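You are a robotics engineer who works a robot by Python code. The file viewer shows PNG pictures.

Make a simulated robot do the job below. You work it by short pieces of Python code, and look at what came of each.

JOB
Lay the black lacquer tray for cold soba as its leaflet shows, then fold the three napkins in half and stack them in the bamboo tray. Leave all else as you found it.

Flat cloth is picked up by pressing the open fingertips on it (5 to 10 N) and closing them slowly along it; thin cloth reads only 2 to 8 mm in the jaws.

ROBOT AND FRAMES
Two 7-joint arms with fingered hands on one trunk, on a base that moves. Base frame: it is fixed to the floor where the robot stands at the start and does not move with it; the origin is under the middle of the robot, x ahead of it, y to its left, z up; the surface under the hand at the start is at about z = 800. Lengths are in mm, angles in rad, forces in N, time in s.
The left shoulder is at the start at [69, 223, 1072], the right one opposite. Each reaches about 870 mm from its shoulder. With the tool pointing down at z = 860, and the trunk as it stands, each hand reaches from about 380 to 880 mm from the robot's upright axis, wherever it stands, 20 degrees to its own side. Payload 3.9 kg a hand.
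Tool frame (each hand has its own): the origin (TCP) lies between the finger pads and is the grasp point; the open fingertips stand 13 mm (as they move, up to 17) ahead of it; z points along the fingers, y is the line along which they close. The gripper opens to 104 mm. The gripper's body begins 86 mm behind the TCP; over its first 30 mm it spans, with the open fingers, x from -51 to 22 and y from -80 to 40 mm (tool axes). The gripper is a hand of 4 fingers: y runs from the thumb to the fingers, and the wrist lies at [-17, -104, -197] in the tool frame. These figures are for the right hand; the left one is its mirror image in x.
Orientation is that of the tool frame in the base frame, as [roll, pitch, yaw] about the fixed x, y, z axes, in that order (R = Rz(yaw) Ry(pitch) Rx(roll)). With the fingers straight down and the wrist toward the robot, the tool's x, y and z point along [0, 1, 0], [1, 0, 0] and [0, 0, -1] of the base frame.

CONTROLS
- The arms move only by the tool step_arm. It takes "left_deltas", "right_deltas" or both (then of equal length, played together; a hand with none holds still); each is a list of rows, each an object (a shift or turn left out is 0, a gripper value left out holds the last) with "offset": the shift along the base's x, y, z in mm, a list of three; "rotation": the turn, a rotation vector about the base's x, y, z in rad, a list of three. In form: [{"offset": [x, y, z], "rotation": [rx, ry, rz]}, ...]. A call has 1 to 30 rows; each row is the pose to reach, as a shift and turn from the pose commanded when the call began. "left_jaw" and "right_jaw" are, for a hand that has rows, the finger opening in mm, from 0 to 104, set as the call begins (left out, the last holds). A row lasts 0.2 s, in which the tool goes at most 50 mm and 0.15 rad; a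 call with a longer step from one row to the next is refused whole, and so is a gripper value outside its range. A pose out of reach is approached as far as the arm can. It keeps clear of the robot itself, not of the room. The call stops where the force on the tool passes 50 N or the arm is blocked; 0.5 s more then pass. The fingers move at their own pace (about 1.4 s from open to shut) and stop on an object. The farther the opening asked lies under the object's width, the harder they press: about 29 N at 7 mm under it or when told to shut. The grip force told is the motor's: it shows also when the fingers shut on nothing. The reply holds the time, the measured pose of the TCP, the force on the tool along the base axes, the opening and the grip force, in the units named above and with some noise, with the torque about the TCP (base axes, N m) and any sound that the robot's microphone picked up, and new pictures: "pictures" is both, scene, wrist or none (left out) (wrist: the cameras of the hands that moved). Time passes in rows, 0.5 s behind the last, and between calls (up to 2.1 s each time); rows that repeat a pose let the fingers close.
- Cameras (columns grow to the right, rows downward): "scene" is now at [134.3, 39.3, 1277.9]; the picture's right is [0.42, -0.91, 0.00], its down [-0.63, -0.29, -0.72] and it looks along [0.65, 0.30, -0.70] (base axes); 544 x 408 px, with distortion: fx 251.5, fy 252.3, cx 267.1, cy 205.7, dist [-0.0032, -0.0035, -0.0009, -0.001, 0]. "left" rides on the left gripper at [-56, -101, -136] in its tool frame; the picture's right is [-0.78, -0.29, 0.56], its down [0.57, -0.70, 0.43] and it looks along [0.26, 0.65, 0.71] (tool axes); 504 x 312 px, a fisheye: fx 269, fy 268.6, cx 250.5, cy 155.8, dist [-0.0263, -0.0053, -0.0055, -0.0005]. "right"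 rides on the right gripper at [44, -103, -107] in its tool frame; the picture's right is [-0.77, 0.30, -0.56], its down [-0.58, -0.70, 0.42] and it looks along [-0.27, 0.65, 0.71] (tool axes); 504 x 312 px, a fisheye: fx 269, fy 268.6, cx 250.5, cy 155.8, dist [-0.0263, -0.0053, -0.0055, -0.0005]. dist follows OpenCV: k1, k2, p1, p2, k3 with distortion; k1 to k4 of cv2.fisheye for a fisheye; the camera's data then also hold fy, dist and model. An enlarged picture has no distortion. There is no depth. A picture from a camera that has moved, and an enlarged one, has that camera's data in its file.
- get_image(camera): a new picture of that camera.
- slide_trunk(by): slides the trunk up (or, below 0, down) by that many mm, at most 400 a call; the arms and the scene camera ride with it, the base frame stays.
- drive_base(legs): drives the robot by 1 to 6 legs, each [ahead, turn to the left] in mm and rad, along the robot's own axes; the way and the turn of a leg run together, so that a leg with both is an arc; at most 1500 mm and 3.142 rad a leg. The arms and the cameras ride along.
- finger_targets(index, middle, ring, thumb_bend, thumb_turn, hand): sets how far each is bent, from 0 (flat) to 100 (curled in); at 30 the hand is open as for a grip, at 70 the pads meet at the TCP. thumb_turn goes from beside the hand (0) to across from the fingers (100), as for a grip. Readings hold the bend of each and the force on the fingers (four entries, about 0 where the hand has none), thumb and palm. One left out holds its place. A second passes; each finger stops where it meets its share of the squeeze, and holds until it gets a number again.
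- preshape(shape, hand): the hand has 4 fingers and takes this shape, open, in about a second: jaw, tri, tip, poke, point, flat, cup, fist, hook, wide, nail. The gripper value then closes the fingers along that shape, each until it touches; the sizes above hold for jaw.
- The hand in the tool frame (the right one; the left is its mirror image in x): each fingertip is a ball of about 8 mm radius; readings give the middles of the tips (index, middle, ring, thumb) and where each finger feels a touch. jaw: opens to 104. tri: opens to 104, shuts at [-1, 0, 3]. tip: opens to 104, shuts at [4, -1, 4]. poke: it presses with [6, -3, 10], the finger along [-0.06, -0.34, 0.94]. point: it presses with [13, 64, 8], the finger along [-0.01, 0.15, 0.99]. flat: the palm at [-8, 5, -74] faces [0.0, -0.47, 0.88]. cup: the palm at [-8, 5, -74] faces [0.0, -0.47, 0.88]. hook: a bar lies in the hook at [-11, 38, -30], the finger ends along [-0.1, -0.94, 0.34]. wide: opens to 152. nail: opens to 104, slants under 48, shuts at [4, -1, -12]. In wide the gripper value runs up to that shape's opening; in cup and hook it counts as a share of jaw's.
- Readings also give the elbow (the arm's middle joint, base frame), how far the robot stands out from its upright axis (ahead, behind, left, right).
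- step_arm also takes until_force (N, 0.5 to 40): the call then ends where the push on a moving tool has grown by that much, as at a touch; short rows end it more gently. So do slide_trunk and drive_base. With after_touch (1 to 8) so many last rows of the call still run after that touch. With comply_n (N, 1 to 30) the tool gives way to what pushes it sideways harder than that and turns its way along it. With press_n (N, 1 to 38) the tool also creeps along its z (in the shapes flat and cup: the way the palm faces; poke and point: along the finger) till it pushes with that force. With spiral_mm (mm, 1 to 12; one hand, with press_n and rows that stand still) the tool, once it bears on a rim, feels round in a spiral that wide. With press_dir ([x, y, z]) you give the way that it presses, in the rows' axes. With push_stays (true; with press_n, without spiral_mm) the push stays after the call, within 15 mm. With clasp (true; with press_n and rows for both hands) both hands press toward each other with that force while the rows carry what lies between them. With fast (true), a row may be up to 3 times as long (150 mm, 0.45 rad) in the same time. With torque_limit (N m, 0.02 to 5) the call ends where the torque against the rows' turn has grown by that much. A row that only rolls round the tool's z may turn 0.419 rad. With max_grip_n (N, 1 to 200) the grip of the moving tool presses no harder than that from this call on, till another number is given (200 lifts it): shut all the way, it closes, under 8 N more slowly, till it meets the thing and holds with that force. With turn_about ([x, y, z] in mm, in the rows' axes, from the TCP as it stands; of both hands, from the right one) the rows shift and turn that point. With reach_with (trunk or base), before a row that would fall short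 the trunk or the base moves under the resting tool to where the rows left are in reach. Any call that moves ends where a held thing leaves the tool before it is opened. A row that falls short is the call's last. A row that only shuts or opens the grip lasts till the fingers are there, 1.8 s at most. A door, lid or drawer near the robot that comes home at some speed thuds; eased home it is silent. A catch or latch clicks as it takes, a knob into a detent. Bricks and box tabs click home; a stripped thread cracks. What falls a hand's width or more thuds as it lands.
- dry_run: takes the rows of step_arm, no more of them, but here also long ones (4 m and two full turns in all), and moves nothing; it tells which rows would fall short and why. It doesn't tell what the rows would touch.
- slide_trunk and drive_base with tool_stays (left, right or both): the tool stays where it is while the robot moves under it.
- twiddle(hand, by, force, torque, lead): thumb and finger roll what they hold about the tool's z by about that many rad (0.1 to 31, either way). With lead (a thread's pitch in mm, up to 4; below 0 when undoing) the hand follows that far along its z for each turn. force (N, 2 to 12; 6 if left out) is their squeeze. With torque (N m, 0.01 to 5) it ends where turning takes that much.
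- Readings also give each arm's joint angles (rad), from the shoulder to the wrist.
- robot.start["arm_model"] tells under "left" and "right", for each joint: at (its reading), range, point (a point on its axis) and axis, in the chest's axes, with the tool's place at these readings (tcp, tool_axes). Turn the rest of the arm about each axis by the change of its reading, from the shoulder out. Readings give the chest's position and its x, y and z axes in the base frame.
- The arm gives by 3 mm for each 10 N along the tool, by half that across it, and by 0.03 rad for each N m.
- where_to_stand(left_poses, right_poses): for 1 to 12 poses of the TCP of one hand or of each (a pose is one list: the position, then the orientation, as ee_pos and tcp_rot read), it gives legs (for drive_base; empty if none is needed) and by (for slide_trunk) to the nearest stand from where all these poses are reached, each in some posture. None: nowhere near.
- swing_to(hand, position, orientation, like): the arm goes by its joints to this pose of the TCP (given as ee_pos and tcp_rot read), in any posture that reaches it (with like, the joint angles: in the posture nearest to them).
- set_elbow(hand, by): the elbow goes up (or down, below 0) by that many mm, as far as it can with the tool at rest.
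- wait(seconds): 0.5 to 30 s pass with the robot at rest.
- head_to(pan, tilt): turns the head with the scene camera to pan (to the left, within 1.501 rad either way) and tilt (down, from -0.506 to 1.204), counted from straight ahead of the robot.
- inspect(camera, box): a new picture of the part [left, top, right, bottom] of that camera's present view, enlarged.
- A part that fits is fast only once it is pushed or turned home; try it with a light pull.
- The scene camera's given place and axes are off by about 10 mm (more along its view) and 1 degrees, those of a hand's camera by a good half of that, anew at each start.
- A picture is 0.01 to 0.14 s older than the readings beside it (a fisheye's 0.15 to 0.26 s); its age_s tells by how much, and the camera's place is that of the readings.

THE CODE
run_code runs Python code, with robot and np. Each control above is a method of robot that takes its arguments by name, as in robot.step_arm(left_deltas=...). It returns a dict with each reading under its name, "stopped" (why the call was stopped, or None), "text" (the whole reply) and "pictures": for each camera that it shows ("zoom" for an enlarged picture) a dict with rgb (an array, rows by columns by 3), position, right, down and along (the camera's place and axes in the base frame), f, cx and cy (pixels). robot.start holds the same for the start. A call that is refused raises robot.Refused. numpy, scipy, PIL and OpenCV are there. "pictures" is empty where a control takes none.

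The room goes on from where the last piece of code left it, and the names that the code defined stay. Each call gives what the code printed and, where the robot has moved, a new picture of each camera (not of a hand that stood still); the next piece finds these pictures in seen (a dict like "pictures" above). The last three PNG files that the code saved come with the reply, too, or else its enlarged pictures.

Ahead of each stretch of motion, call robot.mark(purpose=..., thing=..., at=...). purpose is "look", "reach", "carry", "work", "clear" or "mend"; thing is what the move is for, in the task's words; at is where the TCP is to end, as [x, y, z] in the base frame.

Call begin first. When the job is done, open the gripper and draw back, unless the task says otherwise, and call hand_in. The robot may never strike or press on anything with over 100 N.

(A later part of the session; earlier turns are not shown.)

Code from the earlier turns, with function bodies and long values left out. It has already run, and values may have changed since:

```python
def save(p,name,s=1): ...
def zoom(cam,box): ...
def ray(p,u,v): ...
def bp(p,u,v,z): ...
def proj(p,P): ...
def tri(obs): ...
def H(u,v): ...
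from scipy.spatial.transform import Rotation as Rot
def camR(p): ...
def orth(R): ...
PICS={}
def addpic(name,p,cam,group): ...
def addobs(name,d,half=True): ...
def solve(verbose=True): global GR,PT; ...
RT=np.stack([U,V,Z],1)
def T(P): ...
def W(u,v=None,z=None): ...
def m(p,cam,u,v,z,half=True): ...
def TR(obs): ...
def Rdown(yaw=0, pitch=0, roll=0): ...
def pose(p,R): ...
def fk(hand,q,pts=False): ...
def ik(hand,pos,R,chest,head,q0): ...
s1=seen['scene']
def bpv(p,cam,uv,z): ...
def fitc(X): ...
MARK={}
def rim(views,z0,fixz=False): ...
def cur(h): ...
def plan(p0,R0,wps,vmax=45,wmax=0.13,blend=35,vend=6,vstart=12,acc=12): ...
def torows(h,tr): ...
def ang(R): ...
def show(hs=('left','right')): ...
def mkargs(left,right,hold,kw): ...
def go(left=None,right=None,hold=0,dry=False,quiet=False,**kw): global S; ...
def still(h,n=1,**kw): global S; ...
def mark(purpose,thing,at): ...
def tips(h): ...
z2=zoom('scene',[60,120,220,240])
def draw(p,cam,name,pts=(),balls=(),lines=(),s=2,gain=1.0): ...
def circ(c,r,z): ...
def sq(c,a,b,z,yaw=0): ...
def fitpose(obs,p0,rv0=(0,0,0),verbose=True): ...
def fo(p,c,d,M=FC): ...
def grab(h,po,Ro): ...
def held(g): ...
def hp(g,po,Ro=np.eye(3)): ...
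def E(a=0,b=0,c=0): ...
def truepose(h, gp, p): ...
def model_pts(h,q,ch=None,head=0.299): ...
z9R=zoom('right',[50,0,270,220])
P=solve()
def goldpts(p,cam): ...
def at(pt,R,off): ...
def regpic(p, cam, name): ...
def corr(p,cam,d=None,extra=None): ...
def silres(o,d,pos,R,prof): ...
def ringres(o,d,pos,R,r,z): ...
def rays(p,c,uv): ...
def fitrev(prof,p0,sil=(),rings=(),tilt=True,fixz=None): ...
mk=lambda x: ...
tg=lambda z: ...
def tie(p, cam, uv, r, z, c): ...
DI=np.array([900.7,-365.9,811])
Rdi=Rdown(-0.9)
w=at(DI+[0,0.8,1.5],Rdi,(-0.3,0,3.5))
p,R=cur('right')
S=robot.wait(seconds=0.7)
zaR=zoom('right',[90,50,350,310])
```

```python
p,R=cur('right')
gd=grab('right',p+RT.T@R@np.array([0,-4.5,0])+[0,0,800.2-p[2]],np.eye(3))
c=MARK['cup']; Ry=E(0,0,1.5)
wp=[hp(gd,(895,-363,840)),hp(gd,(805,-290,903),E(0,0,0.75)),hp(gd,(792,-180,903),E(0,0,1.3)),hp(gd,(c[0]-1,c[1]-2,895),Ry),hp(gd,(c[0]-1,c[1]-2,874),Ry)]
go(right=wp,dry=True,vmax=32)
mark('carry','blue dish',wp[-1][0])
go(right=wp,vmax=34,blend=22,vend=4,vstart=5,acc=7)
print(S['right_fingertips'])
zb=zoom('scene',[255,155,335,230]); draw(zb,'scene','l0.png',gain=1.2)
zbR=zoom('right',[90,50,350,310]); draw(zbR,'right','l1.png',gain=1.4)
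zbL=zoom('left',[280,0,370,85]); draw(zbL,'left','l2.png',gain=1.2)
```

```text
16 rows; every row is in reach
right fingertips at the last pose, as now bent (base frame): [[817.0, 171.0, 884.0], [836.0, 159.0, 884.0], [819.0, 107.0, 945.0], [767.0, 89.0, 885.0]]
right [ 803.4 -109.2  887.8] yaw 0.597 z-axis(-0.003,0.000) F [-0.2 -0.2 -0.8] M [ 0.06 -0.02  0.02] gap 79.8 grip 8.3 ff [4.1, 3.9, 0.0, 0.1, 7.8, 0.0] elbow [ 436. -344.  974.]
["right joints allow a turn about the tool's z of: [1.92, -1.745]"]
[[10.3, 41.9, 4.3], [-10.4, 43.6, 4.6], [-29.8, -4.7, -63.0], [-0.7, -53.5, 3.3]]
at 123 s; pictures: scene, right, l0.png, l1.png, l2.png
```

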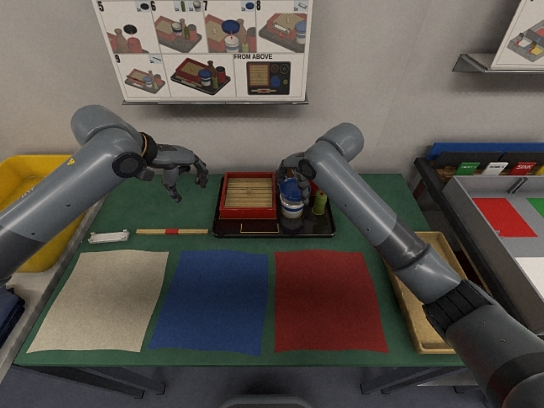

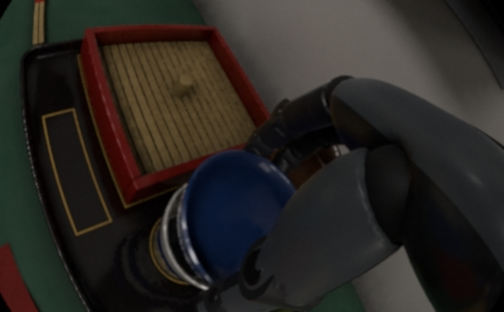

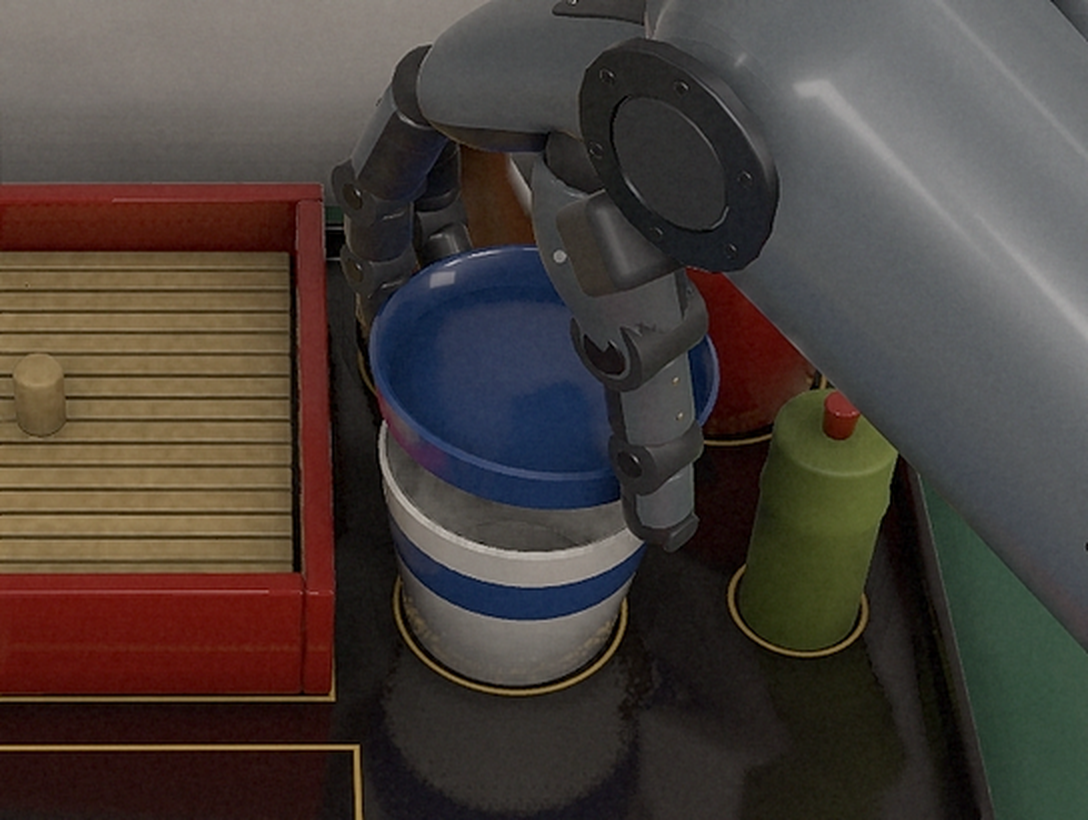

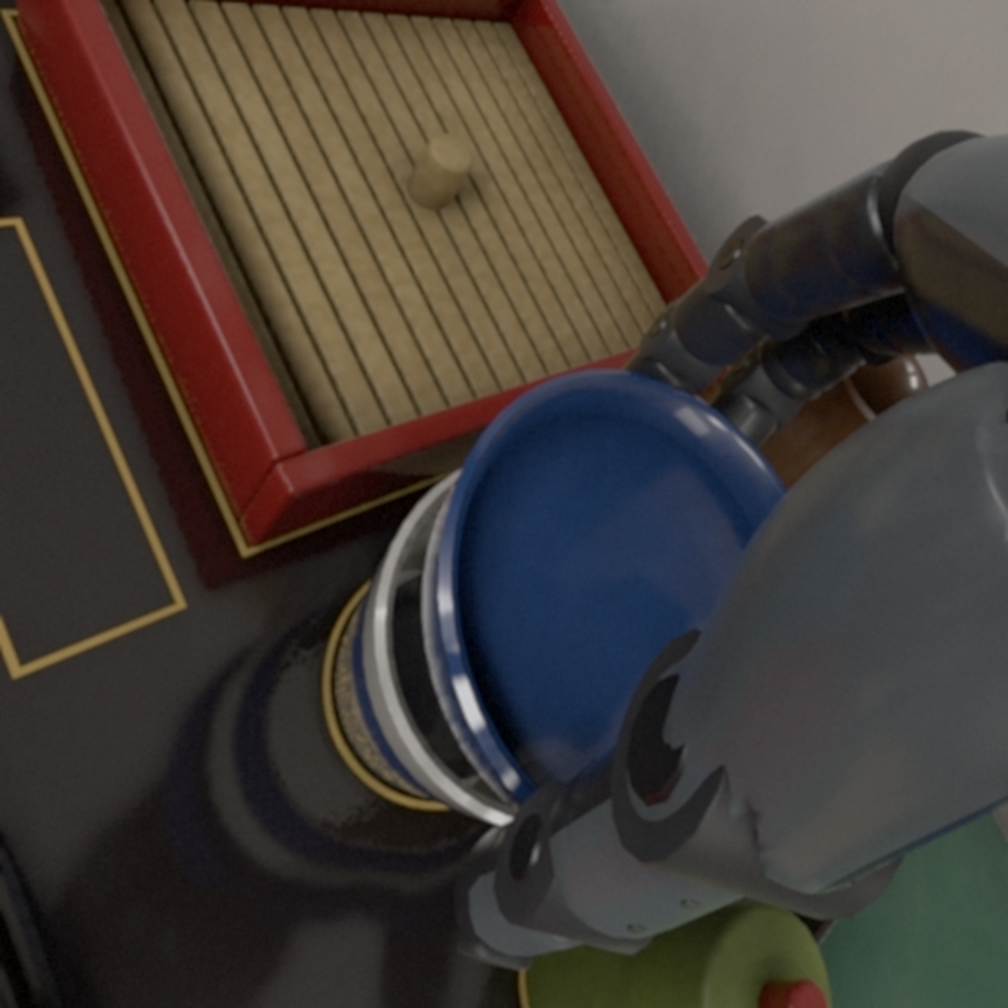

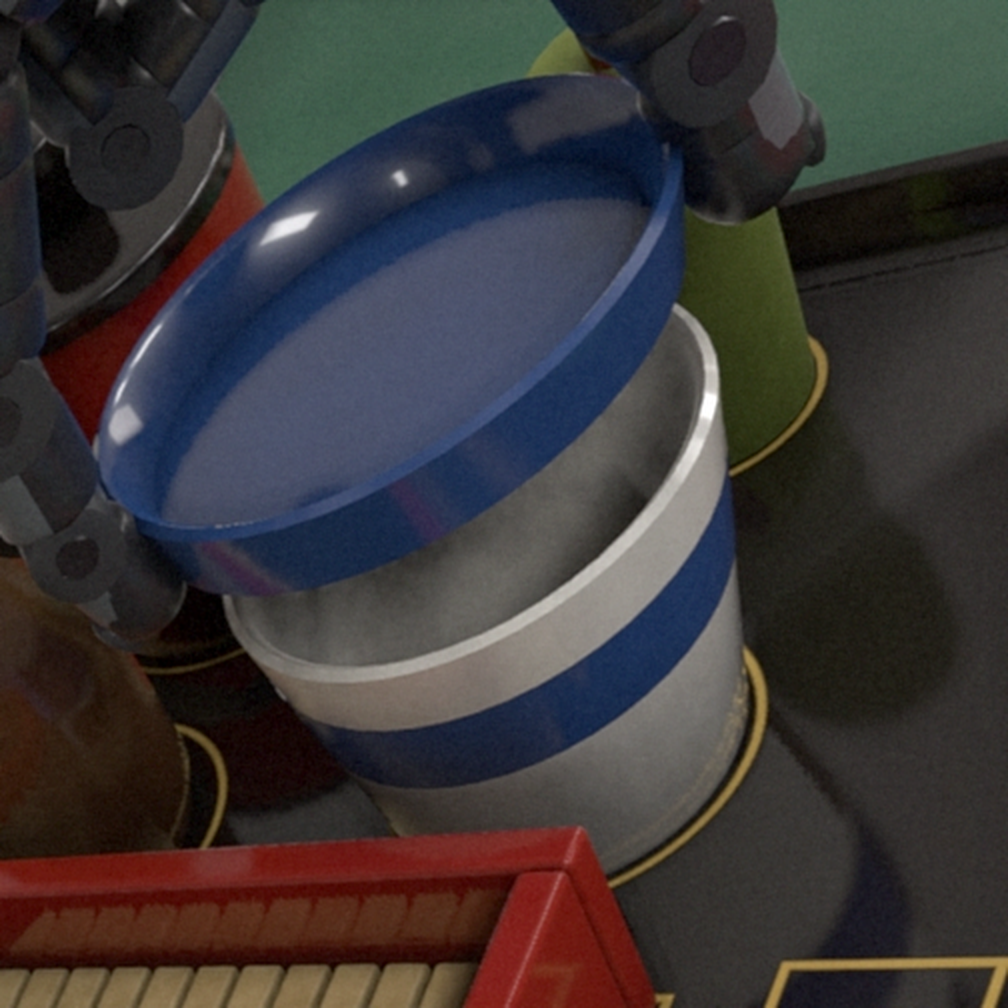

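```python
c=MARK['cup']
tie(zb,'scene',[(384,425),(379,455),(398,500),(445,536),(520,553),(590,546),(628,530)],38.2,866.1,c)
tie(zbR,'right',[(455,472),(410,515),(380,580),(373,650),(390,720),(430,780),(495,824)],38.2,866.1,c)
tie(zbL,'left',[(678,305),(712,345),(718,400),(690,470),(620,555),(520,625),(410,671),(330,682),(260,660),(225,605)],38.2,866.1,c)
pd_,Rd_=fitrev([(44,0),(44,1)],(800,-110,895),rings=[(zb,'scene',[(520,246),(450,256),(395,292),(370,345),(385,400),(440,450),(520,476),(600,477),(705,420),(719,375),(712,345)],44.3,0),(zbR,'right',[(600,368),(530,388),(475,445),(442,530),(437,610),(455,700),(500,785),(690,392),(770,470)],44.3,0),(zbL,'left',[(570,74),(480,90),(370,138),(260,215),(160,315),(105,420),(102,475),(140,522),(210,541),(310,520),(430,460),(550,365),(640,265),(680,175)],44.3,0)])
print(c,held(gd)[0])
```

```text
scene shift [-1.7 -0.2] 1.1
right shift [3.4 1.5] 0.4
left shift [ 0.7 -0.3] 0.4
pos [ 803.9 -113.1  896.4] tilt [0.036 0.044] res 0.78 2.7
[ 800.315 -109.867] [ 799.658 -111.72   873.712]
at 123 s; pictures: none, as the robot has not moved
```

```python
gd=grab('right',pd_,Rd_); Rl=Rot.from_rotvec([0.012,0.015,0]).as_matrix()
tg=lambda z: hp(gd,(c[0]+0.3,c[1]-0.4,z),Rl)
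mark('carry','blue dish',tg(880)[0])
go(right=[tg(891),tg(873)],vmax=2.5,vstart=2.5,vend=2.5,blend=1,until_force=2.5)
print(held(gd)[0])
zb=zoom('scene',[255,155,335,230]); draw(zb,'scene','l0.png',gain=1.2,lines=[circ(c,44.3,880)])
zbL=zoom('left',[280,0,370,85]); draw(zbL,'left','l2.png',gain=1.2,lines=[circ(c,44.3,880)])
```

```text
STOPPED: stopped in row 9 (right hand): the force on the tool changed by as much as was asked; the commanded pose now lies on the row's line, as far along as the tool got
right [ 799.9 -106.8  873. ] yaw 0.597 z-axis(0.025,-0.023) F [ 0.3 -0.1  0.4] M [-0.03  0.04  0.01] gap 79.8 grip 8.9 ff [4.0, 4.0, 0.0, 0.1, 7.6, 0.1] elbow [ 429. -344.  967.]
["right joints allow a turn about the tool's z of: [2.094, -1.745]", "stopped in row 9 (right hand): the force on the tool changed by as much as was asked; the commanded pose now lies on the row's line, as far along as the tool got"]
[ 800.157 -110.496  881.662]
at 126 s; pictures: scene, right, l0.png, l2.png
```

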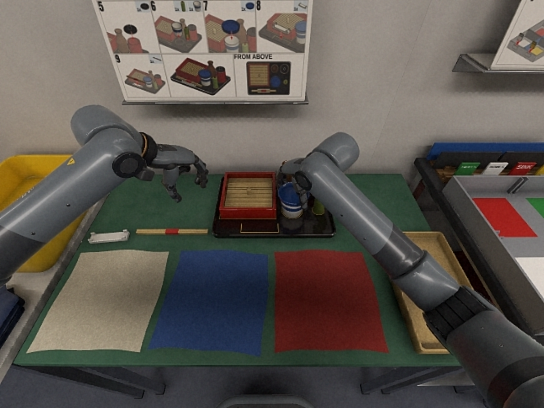

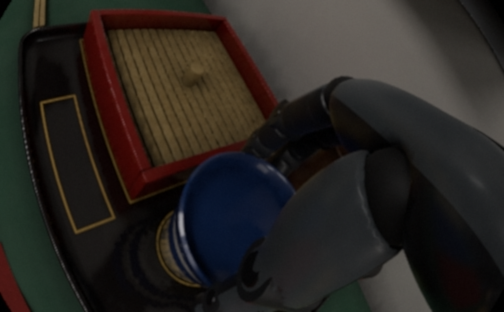

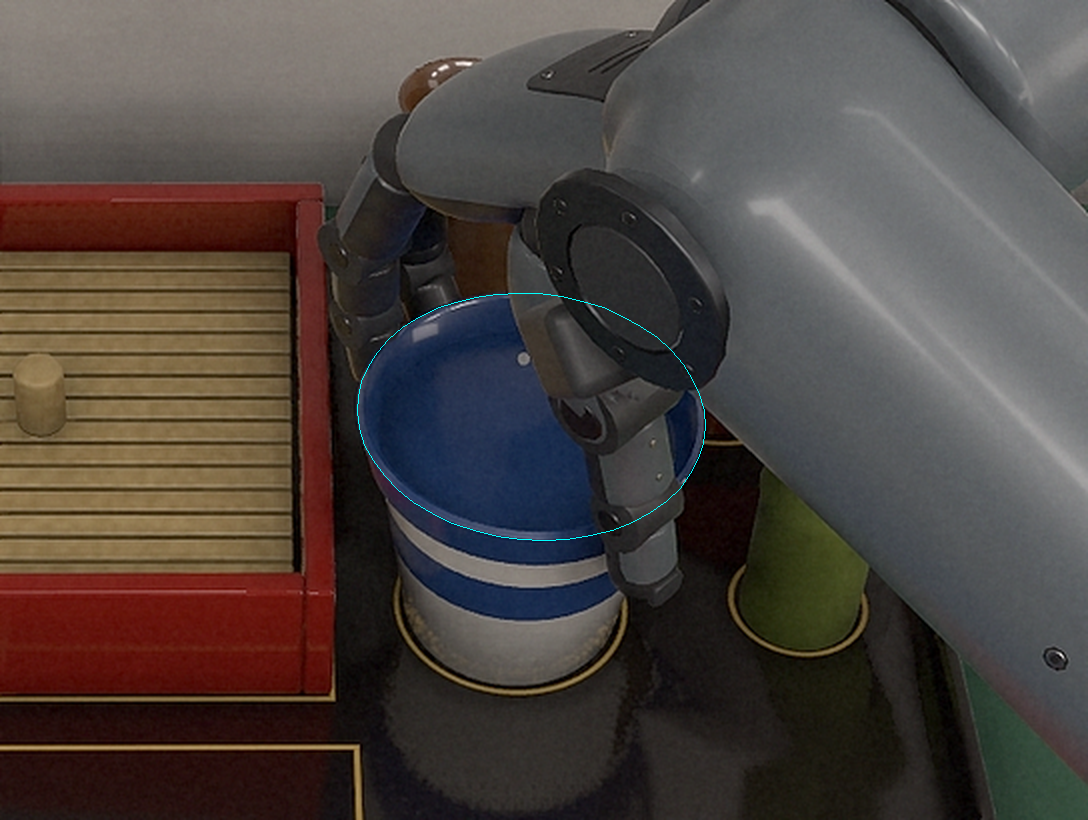

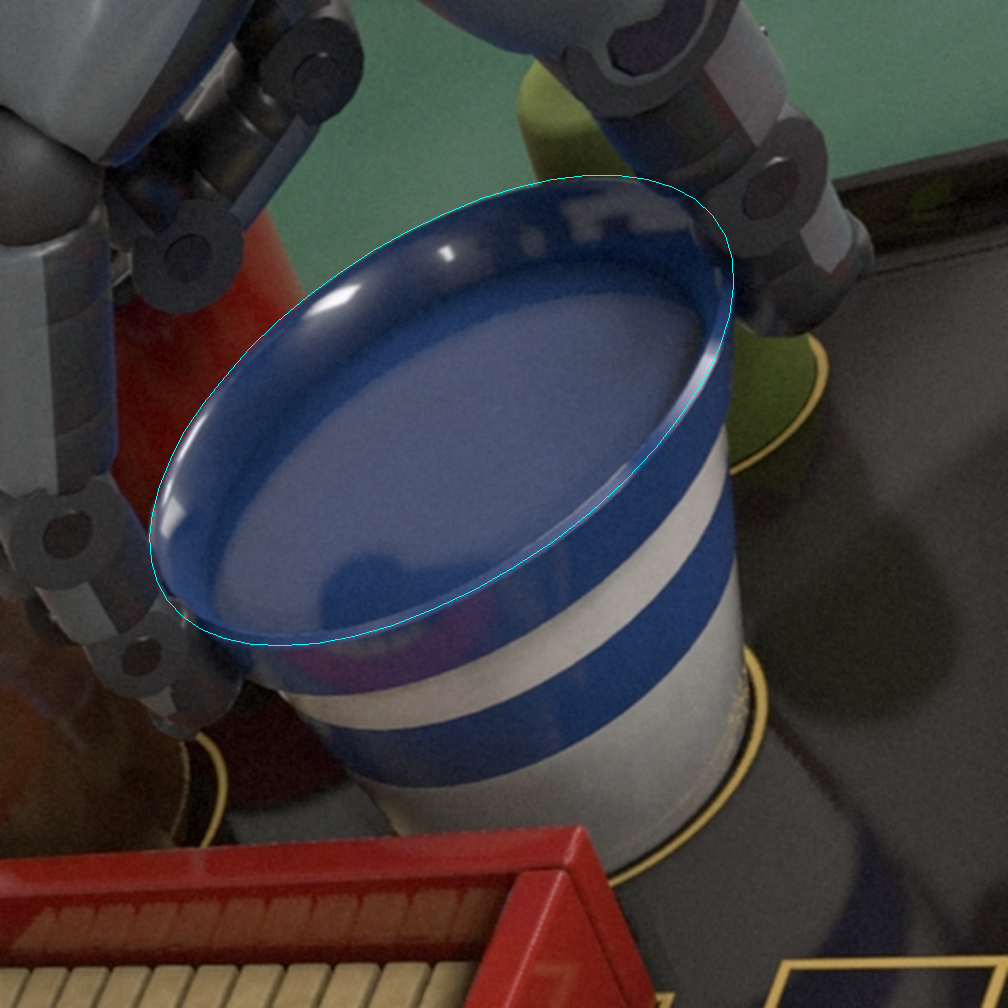

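```python
p,R=cur('right')
mark('clear','blue dish',(670,-270,970))
still('right',1,right_jaw=100)
go(right=[(p+[-1,-1,50],None),((670,-270,970),Rdown(0.55))],blend=22)
zr=zoom('scene',[82,215,142,260]); save(zr,'l0.png',2)
zc=zoom('scene',[130,205,215,265]); save(zc,'l1.png',2)
zt=zoom('scene',[205,150,345,255]); save(zt,'l2.png',2)
```

```text
right [ 799.9 -106.9  872.6] yaw 0.597 z-axis(0.025,-0.021) F [-0.1  0.   0. ] M [-0.01 -0.01  0.  ] gap 94.1 grip 0.1 ff [0.0, 0.1, 0.0, 0.0, 0.0, 0.0] elbow [ 428. -344.  967.]
["right joints allow a turn about the tool's z of: [2.094, -1.745]"]
right [ 669.5 -269.8  970.8] yaw 0.557 z-axis(0.005,0.002) F [ 0.1 -0.1  0.3] M [-0.    0.03  0.01] gap 93.8 grip 0.0 ff [0.0, 0.0, 0.0, 0.0, 0.1, 0.1] elbow [ 316. -441.  968.]
["right joints allow a turn about the tool's z of: [1.222, -3.491]"]
at 131 s; pictures: scene, right, l0.png, l1.png, l2.png
```

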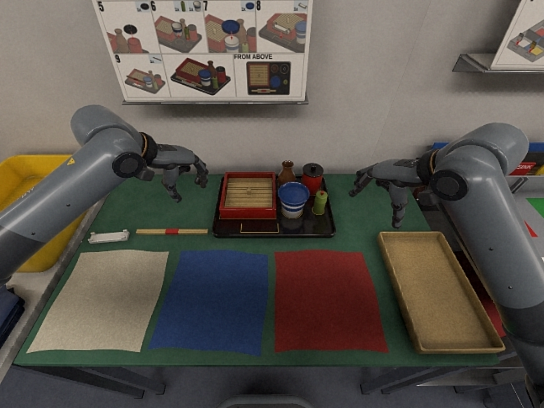

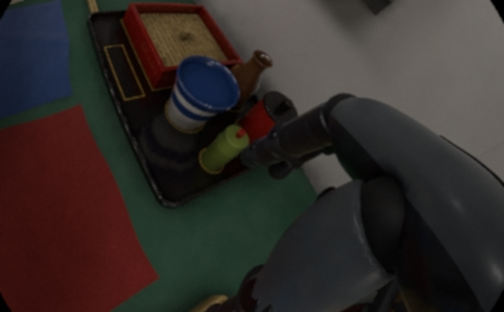

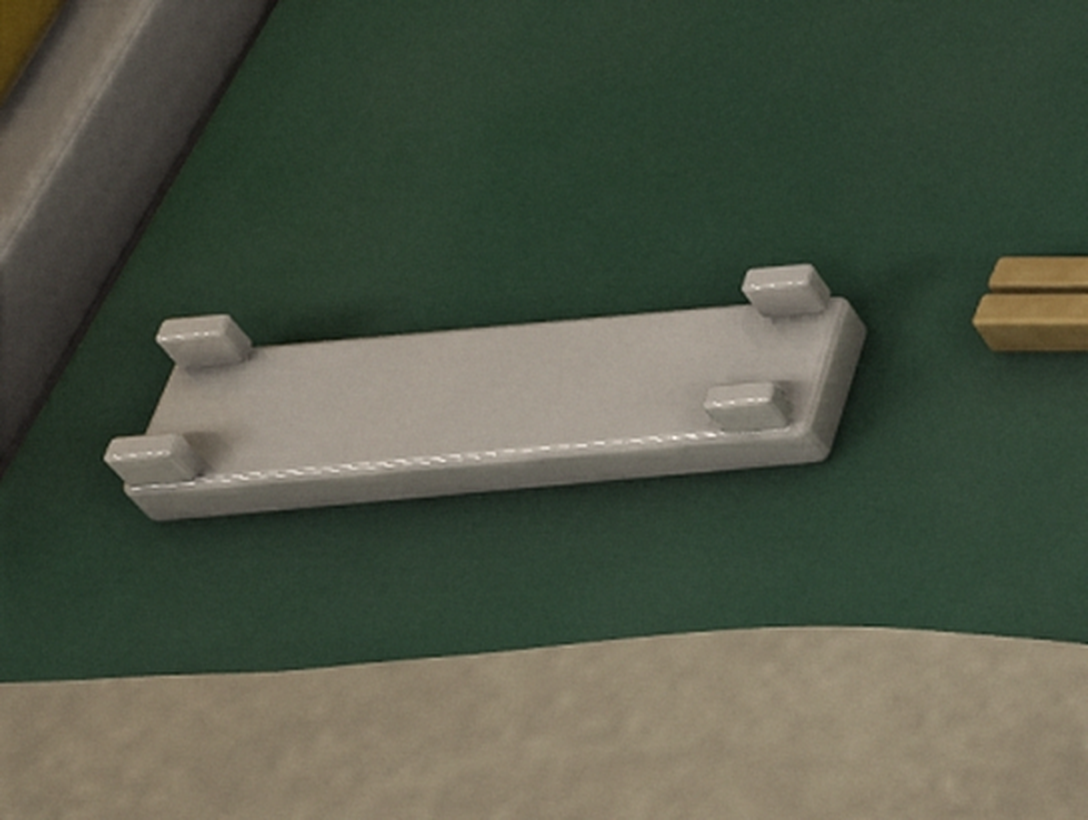

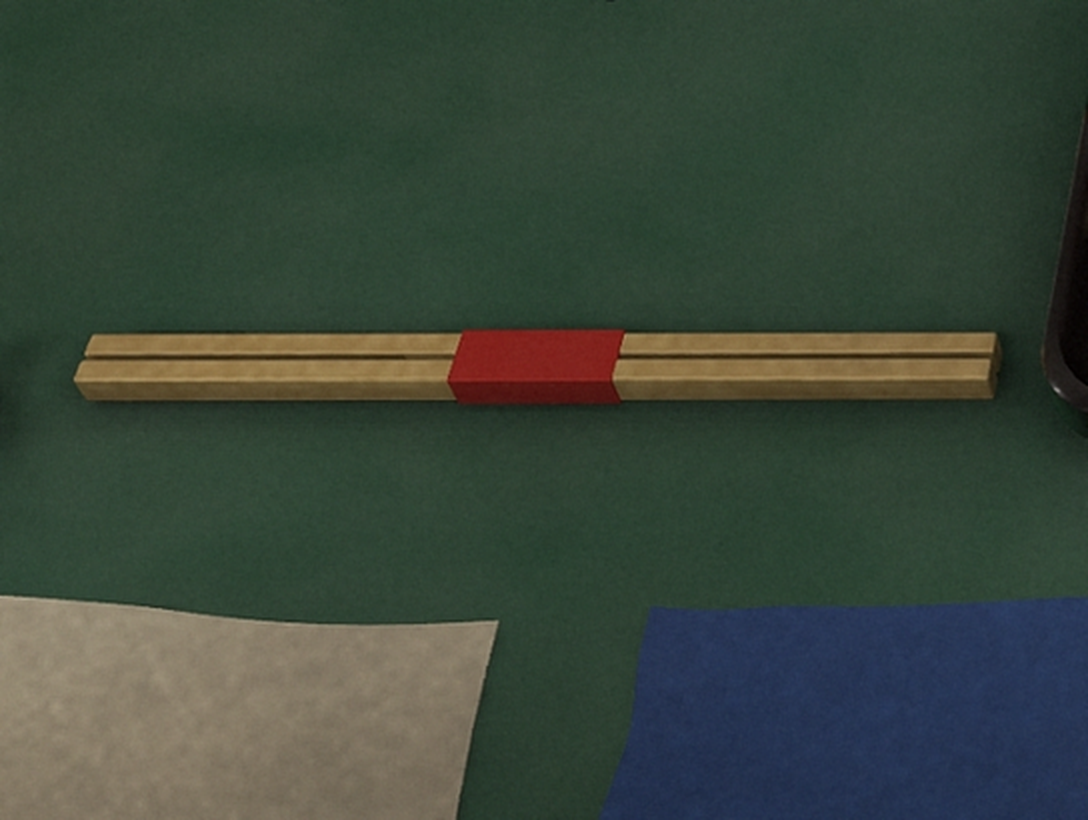

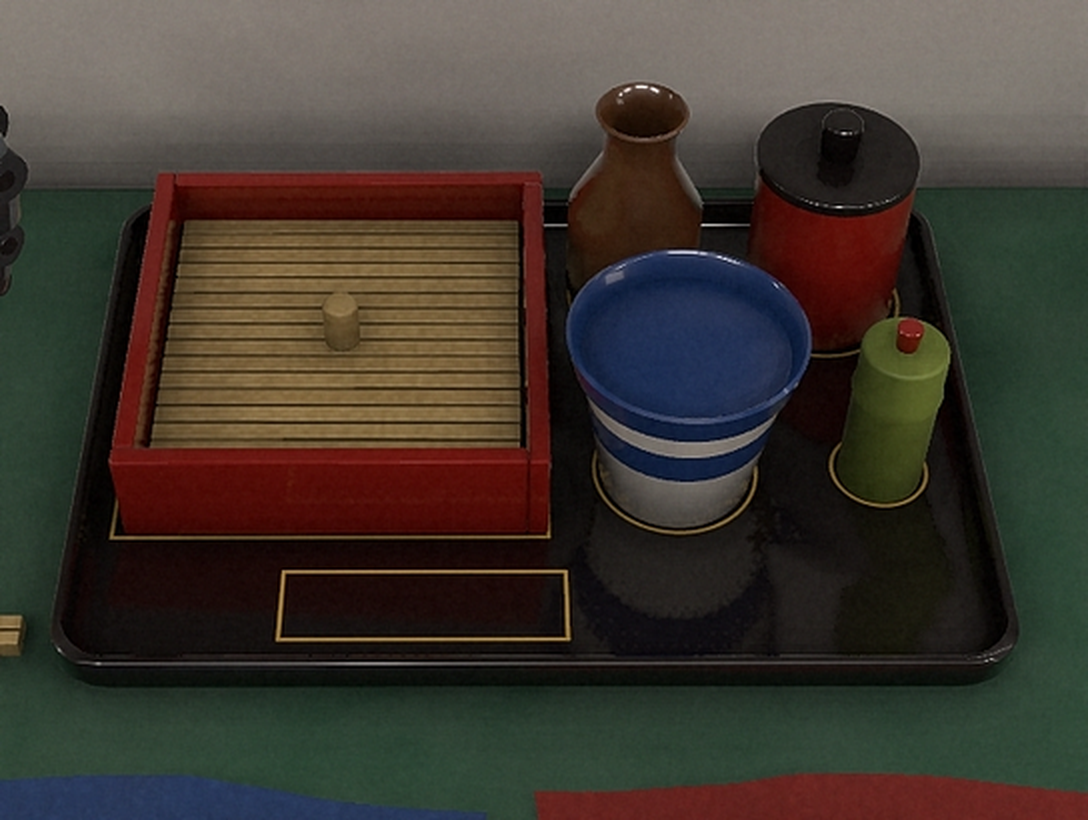

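```python
ZT=800.2
print('rest bottom FL FR BR',m(zr,'scene',156,521,ZT),m(zr,'scene',828,461,ZT),m(zr,'scene',868,328,ZT))
for h in (7,8,9): print(h,'top',m(zr,'scene',123,487,ZT+h),m(zr,'scene',808,426,ZT+h),m(zr,'scene',847,296,ZT+h))
for h in (14,15,16): print(h,'posts',[m(zr,'scene',*a,ZT+h) for a in ((104,457),(174,452),(182,432),(157,337),(229,314),(703,404),(769,399),(775,381),(741,286),(812,263))])
print('chop bottom',m(zc,'scene',87,400,ZT),m(zc,'scene',993,398,ZT),m(zc,'scene',1002,351,ZT))
for h in (6,7,8): print(h,'top',m(zc,'scene',74,379,ZT+h),m(zc,'scene',989,377,ZT+h),m(zc,'scene',997,332,ZT+h),m(zc,'scene',92,334,ZT+h),'band',m(zc,'scene',447,381,ZT+h+.5),m(zc,'scene',624,330,ZT+h+.5))
print([T(P[k]).round(1) for k in ('rBL','rBR','rFL','rFR')])
print('tray rim',m(zt,'scene',420,660,815),m(zt,'scene',420,683,ZT),TR([(zt,'scene',420,660)]*1+[(z9R,'right',262,260)]))
```

```text
rest bottom FL FR BR [687.9 449.1 800.2] [698.  351.  800.2] [722.9 353.7 800.2]
7 top [689.4 451.1 807.2] [699.7 351.7 807.2] [724.  354.5 807.2]
8 top [688.7 450.2 808.2] [699.  351.  808.2] [723.3 353.8 808.2]
9 top [688.1 449.4 809.2] [698.3 350.4 809.2] [722.6 353.2 809.2]
14 posts [array([690.1, 450.5, 814.2]), array([690.9, 440.4, 814.2]), array([694.5, 440.9, 814.2]), array([712. , 452.7, 814.2]), array([716.2, 443.6, 814.2]), array([699. , 364.3, 814.2]), array([699.9, 354.7, 814.2]), array([703.2, 355. , 814.2]), array([720.9, 366.8, 814.2]), array([725.3, 357.5, 814.2])]
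15 posts [array([689.4, 449.6, 815.2]), array([690.2, 439.6, 815.2]), array([693.8, 440. , 815.2]), array([711.3, 451.8, 815.2]), array([715.5, 442.7, 815.2]), array([698.3, 363.6, 815.2]), array([699.2, 354. , 815.2]), array([702.5, 354.3, 815.2]), array([720.2, 366.1, 815.2]), array([724.5, 356.8, 815.2])]
16 posts [array([688.7, 448.8, 816.2]), array([689.6, 438.7, 816.2]), array([693.1, 439.2, 816.2]), array([710.6, 450.9, 816.2]), array([714.8, 441.9, 816.2]), array([697.6, 362.9, 816.2]), array([698.5, 353.3, 816.2]), array([701.8, 353.6, 816.2]), array([719.5, 365.4, 816.2]), array([723.8, 356.1, 816.2])]
chop bottom [718.7 332.8 800.2] [717.8 132.9 800.2] [730.5 132.9 800.2]
6 top [720.1 333.8 806.2] [719.2 132.9 806.2] [731.4 133.  806.2] [732.3 333.9 806.2] band [718.6 251.4 806.7] [732.2 215.8 806.7]
7 top [719.4 333.1 807.2] [718.4 132.6 807.2] [730.6 132.7 807.2] [731.6 333.3 807.2] band [717.9 250.9 807.7] [731.4 215.3 807.7]
8 top [718.7 332.5 808.2] [717.7 132.4 808.2] [729.9 132.4 808.2] [730.8 332.7 808.2] band [717.2 250.4 808.7] [730.7 214.9 808.7]
[array([750.7,  38.9, 805.3]), array([750.3, -66.3, 805.4]), array([720.2,  39.1, 805.6]), array([720. , -66.3, 805.6])]
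tray rim [704.  -12.6 815. ] [704.4 -12.2 800.2] (array([717.9, -16.5, 778.6]), [10.8, 10.8])
at 131 s; pictures: none, as the robot has not moved
```

```python
a8,b8=PICS['z8'][0],PICS['z8R'][0]
yv=np.array([np.cos(-0.577),np.sin(-0.577),0]); zv=np.array([0.003,-0.044,-1]); zv/=np.linalg.norm(zv); yv-=zv*(yv@zv); yv/=np.linalg.norm(yv); Rt8=np.stack([np.cross(yv,zv),yv,zv],1)
for n,(a,b) in dict(DIP=((548,345),(715,298)),PIP=((572,270),(765,235)),thIP=((457,395),(557,205)),thMCP=((432,355),(512,65)),nail=((535,398),(685,345))).items():
    X,e=TR([(a8,'scene',*a),(b8,'right',*b)]); print(n,(Rt8.T@(X-[850.6,20.5,877.4])).round(1),e)
print('bin',TR([(z2,'scene',243,265),(PICS['z6L'][0],'left',30,208)]))
for h in (890,900,910): print(h,m(z2,'scene',243,265,h),m(s1,'scene',2*42,2*236,h))
zy=zoom('scene',[0,140,130,290]); save(zy,'l0.png',2)
save(PICS['z6L'][0],'l1.png',2)
```

```text
DIP [-14.3  19.   -5.8] [0.5, 0.5]
PIP [-19.7  28.1 -32. ] [0.2, 0.2]
thIP [ -8.9 -22.2 -14.5] [0.3, 0.3]
thMCP [-13.5 -35.2 -45.4] [1.4, 1.4]
nail [-11.1  13.5  14. ] [1.2, 1.2]
bin (array([958.4, 514.2, 884.2]), [4.6, 4.6])
890 [943.5 503.1 890. ] [650.6 500.1 890. ]
900 [930.5 492.1 900. ] [643.6 489.2 900. ]
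910 [917.5 481.2 910. ] [636.6 478.3 910. ]
at 133 s; pictures: l0.png, l1.png
```

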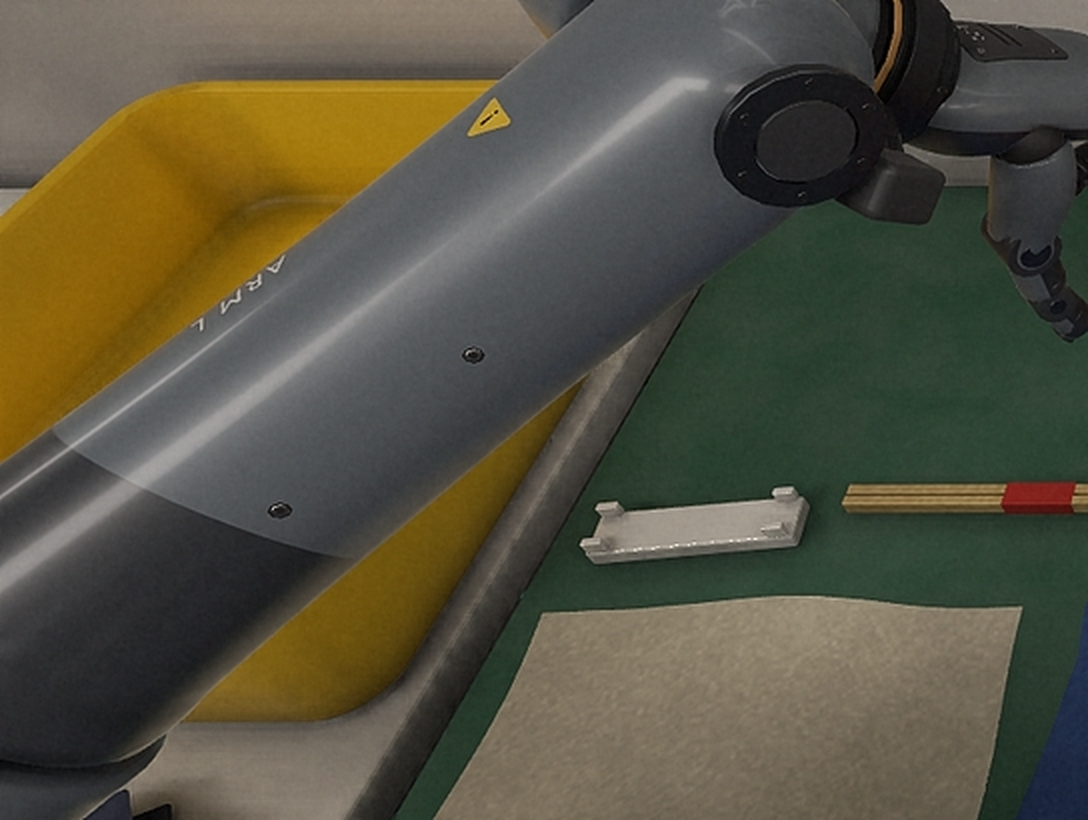

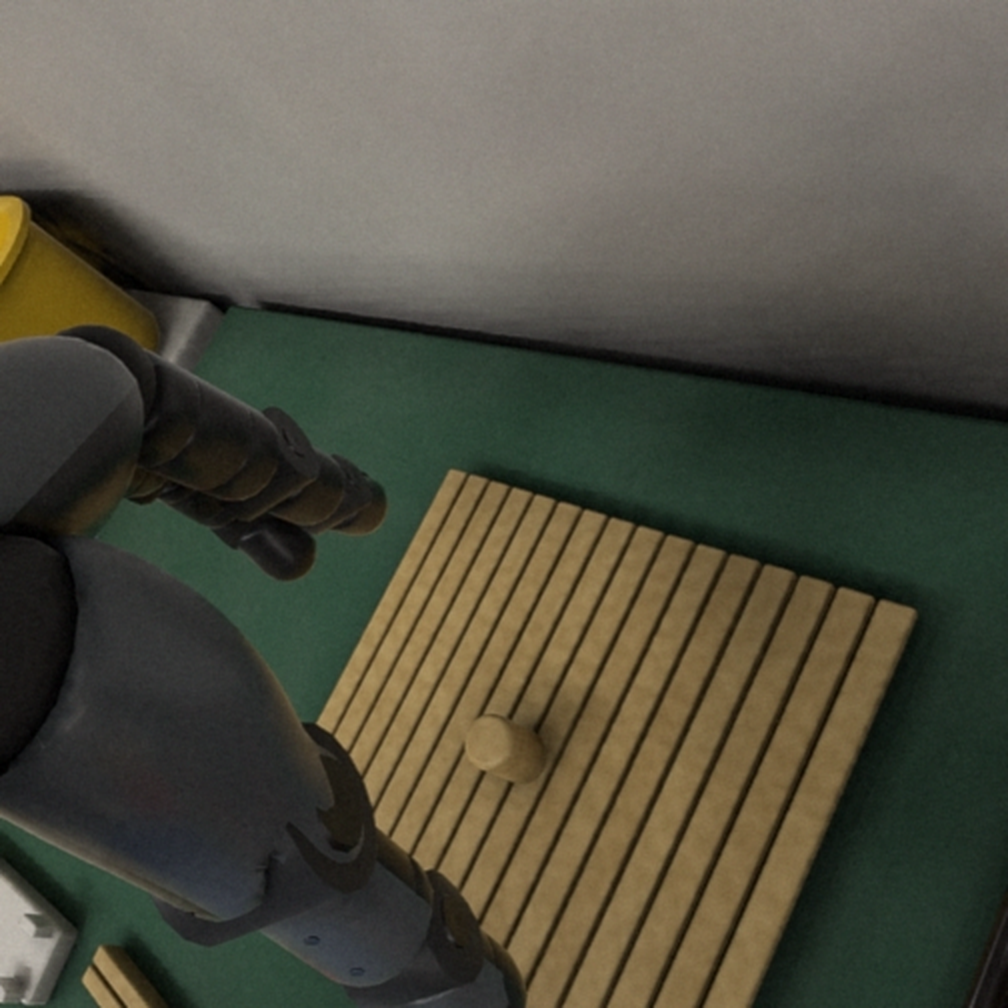

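```python
RE=np.array([705.4,401.4]); REY=0.103
mark('reach','white chopstick rest',(705,401,850))
S=robot.preshape(shape='tip',hand='left'); print(S['left_fingertips'],S['left_bend'],S['left_finger_gap'])
S=robot.finger_targets(index=24,thumb_bend=25,hand='left'); print(S['left_fingertips'],S['left_bend'],S['left_finger_gap'],S['left_shape'])
Rre=Rdown(-np.pi/2+REY)
r=go(left=[((705,395,900),Rre),((705,401,812),Rre),((720,300,880),Rre),((735,-13,870),Rdown(-np.pi/2)),((735,-13,817),None)],dry=True)
```

```text
[[-11.4, 53.7, 3.4], [11.9, -3.0, -40.9], [30.4, -6.8, -54.2], [0.0, -59.5, 1.6]] [33.0, 90.0, 95.0, 36.0, 98.0] 94.1
[[-11.8, 58.9, 2.9], [11.2, -3.2, -45.9], [30.4, -6.8, -54.2], [0.0, -64.0, 0.3]] [30.0, 93.0, 95.0, 25.0, 97.0] 109.0 fingers
22 rows; every row is in reach
left fingertips at the last pose, as now bent (base frame): [[712.0, 144.0, 814.0], [716.0, 210.0, 862.0], [733.0, 219.0, 871.0], [687.0, 265.0, 817.0]]
at 136 s; pictures: scene, left
```

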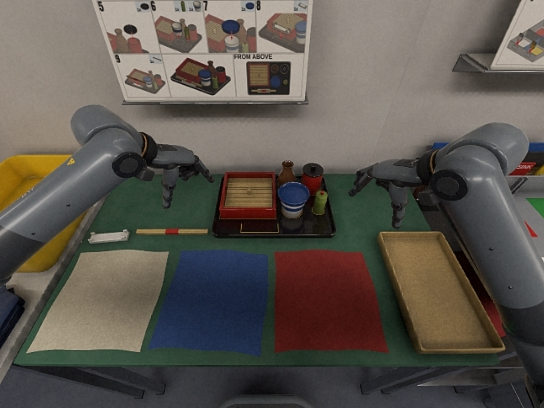

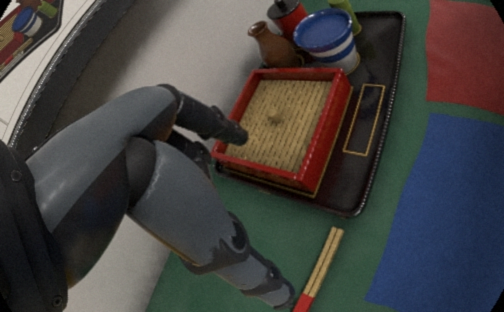

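```python
def pinchR(a,b,yaw,roll):
    # orientation that lays the tool-frame line b->a level along the table direction yaw, rolled about it
    e=np.array(a,float)-b; e/=np.linalg.norm(e); zt=np.array([0,0,1.])-e*e[2]; zt/=np.linalg.norm(zt)
    return Rdown(yaw,0,roll)@np.stack([np.cross(e,zt),e,zt],1).T
ia,tb=np.array([-11.5,55,3.3]),np.array([0,-60,1.6])
Rre=pinchR(ia,tb,-np.pi/2+REY,0.2); print(ang(Rre))
mid=np.array([-5.8,-2.5,2.2])
w=at((*RE,840),Rre,mid)
mark('reach','white chopstick rest',w)
go(left=[(w+[4,-25,45],Rre),(w,Rre)],blend=25)
print(tips('left'),S['left_fingertips'])
RC=lambda c,y,z: sq(c,25,99,z,y)
za=zoom('scene',[60,195,160,270]); draw(za,'scene','l0.png',[],tips('left')[[0,3]],[RC(RE,REY,809.2)])
zaL=zoom('left',[170,60,420,310]); draw(zaL,'left','l2.png',[],tips('left')[[0,3]],[RC(RE,REY,809.2)])
```

```text
yaw -1.373 z-axis(0.199,0.006)
left [710.5 400.4 842.7] yaw -1.373 z-axis(0.197,0.003) F [ 0.2  0.2 -0.4] M [-0.06 -0.01 -0.01] gap 117.3 grip 0.0 ff [0.0, 0.1, 0.1, 0.1, 0.0, 0.0] elbow [ 319.  450. 1051.]
["left joints allow a turn about the tool's z of: [2.094, -5.061]"]
[[710.9 333.5 843.2]
 [711.6 405.7 889.8]
 [727.7 413.  901.5]
 [698.  463.2 840. ]] [[-12.9, 65.7, -0.6], [11.2, -3.2, -45.9], [30.4, -6.8, -54.2], [0.0, -64.0, 0.3]]
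at 138 s; pictures: scene, left, l0.png, l2.png
```

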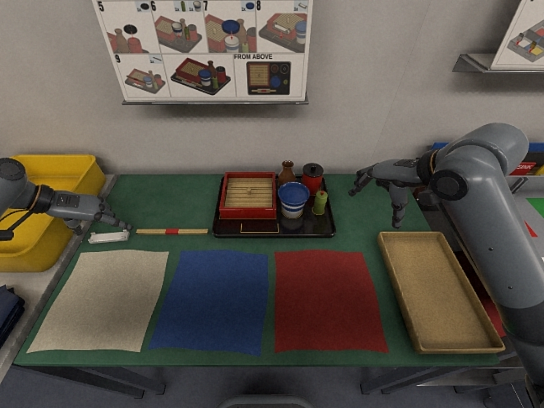

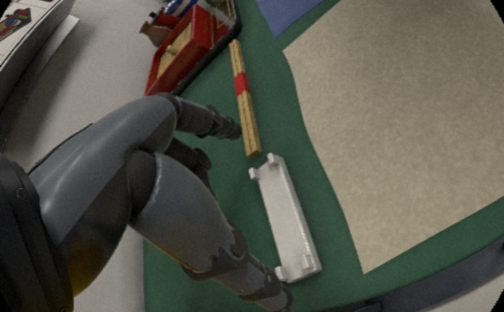

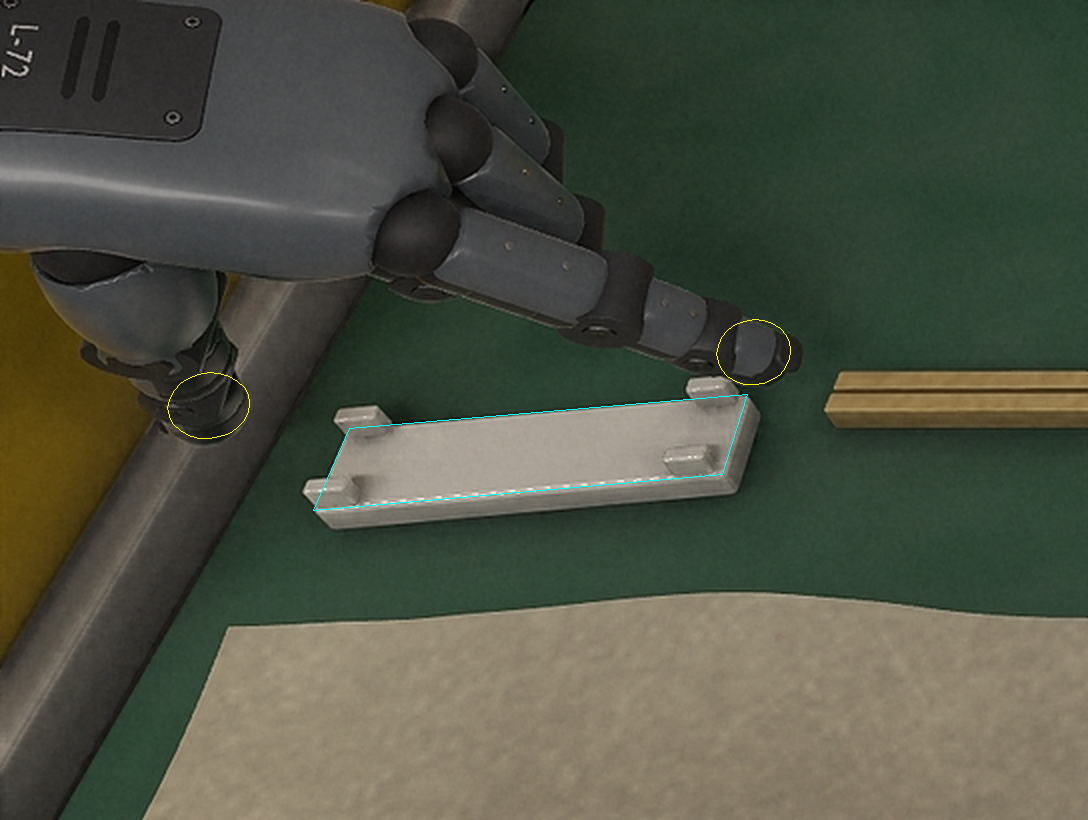

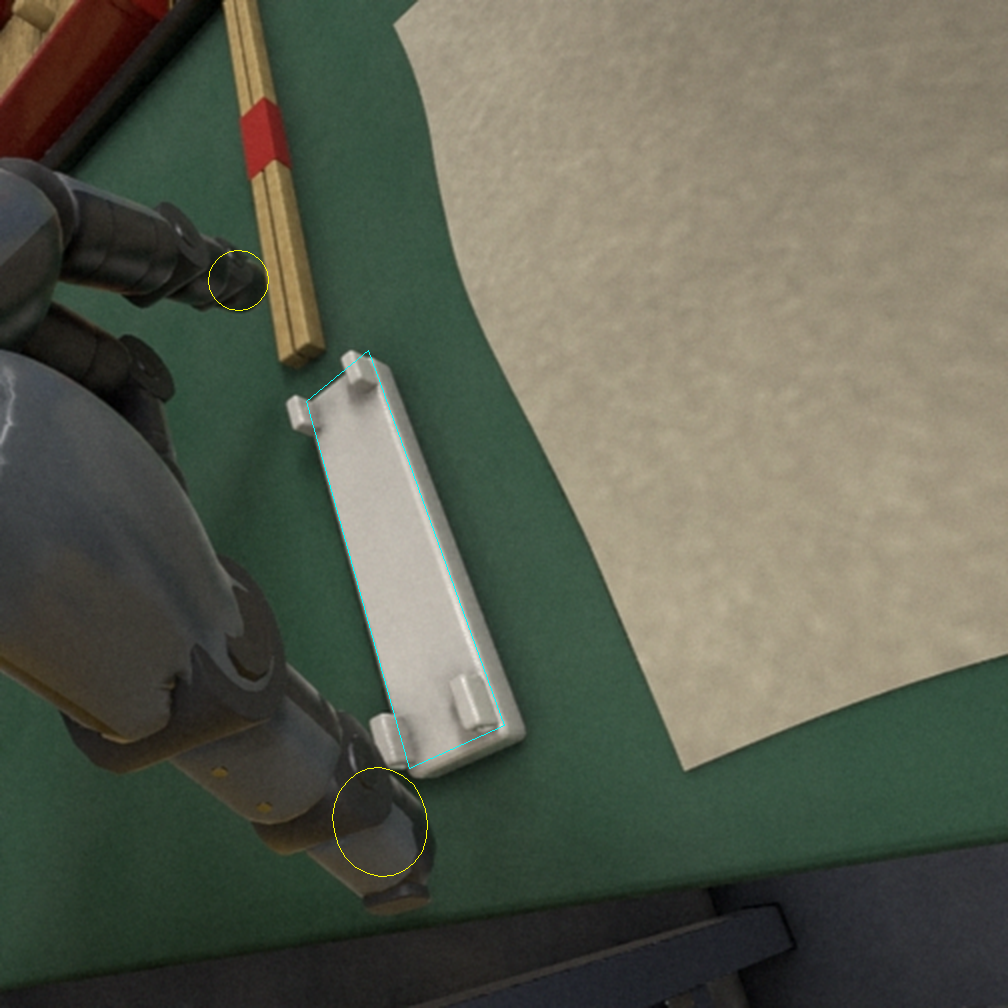

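```python
p,R=cur('left'); q_=p+[-1,4.5,0]
mark('reach','white chopstick rest',q_+[0,0,-31])
go(left=[(q_+[0,0,-8],None),(q_+[0,0,-22],None)],vmax=8,vstart=6,vend=4,blend=4,quiet=True)
go(left=[(q_+[0,0,-36],None)],vmax=2.5,vstart=2.5,vend=2.5,until_force=2)
print(tips('left'),S['left_fingertips'])
za=zoom('scene',[70,205,150,265]); draw(za,'scene','l0.png',[],tips('left')[[0,3]])
zaL=zoom('left',[190,80,420,310]); draw(zaL,'left','l2.png',[],tips('left')[[0,3]])
```

```text
STOPPED: stopped in row 6 (left hand): the force on the tool changed by as much as was asked; the commanded pose now lies on the row's line, as far along as the tool got
left [709.4 405.3 812.1] yaw -1.371 z-axis(0.198,0.008) F [0.3 0.  1.4] M [ 0.14  0.04 -0.01] gap 117.3 grip 1.1 ff [0.0, 0.1, 0.0, 0.0, 1.2, 0.0] elbow [ 321.  443. 1040.]
["left joints allow a turn about the tool's z of: [2.094, -5.061]", "stopped in row 6 (left hand): the force on the tool changed by as much as was asked; the commanded pose now lies on the row's line, as far along as the tool got"]
[[709.9 338.3 812.3]
 [710.4 410.3 859.2]
 [726.5 417.6 871. ]
 [697.9 467.6 810.2]] [[-12.9, 65.7, -0.6], [11.2, -3.2, -45.9], [30.4, -6.8, -54.2], [1.1, -63.4, 0.1]]
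at 141 s; pictures: scene, left, l0.png, l2.png
```

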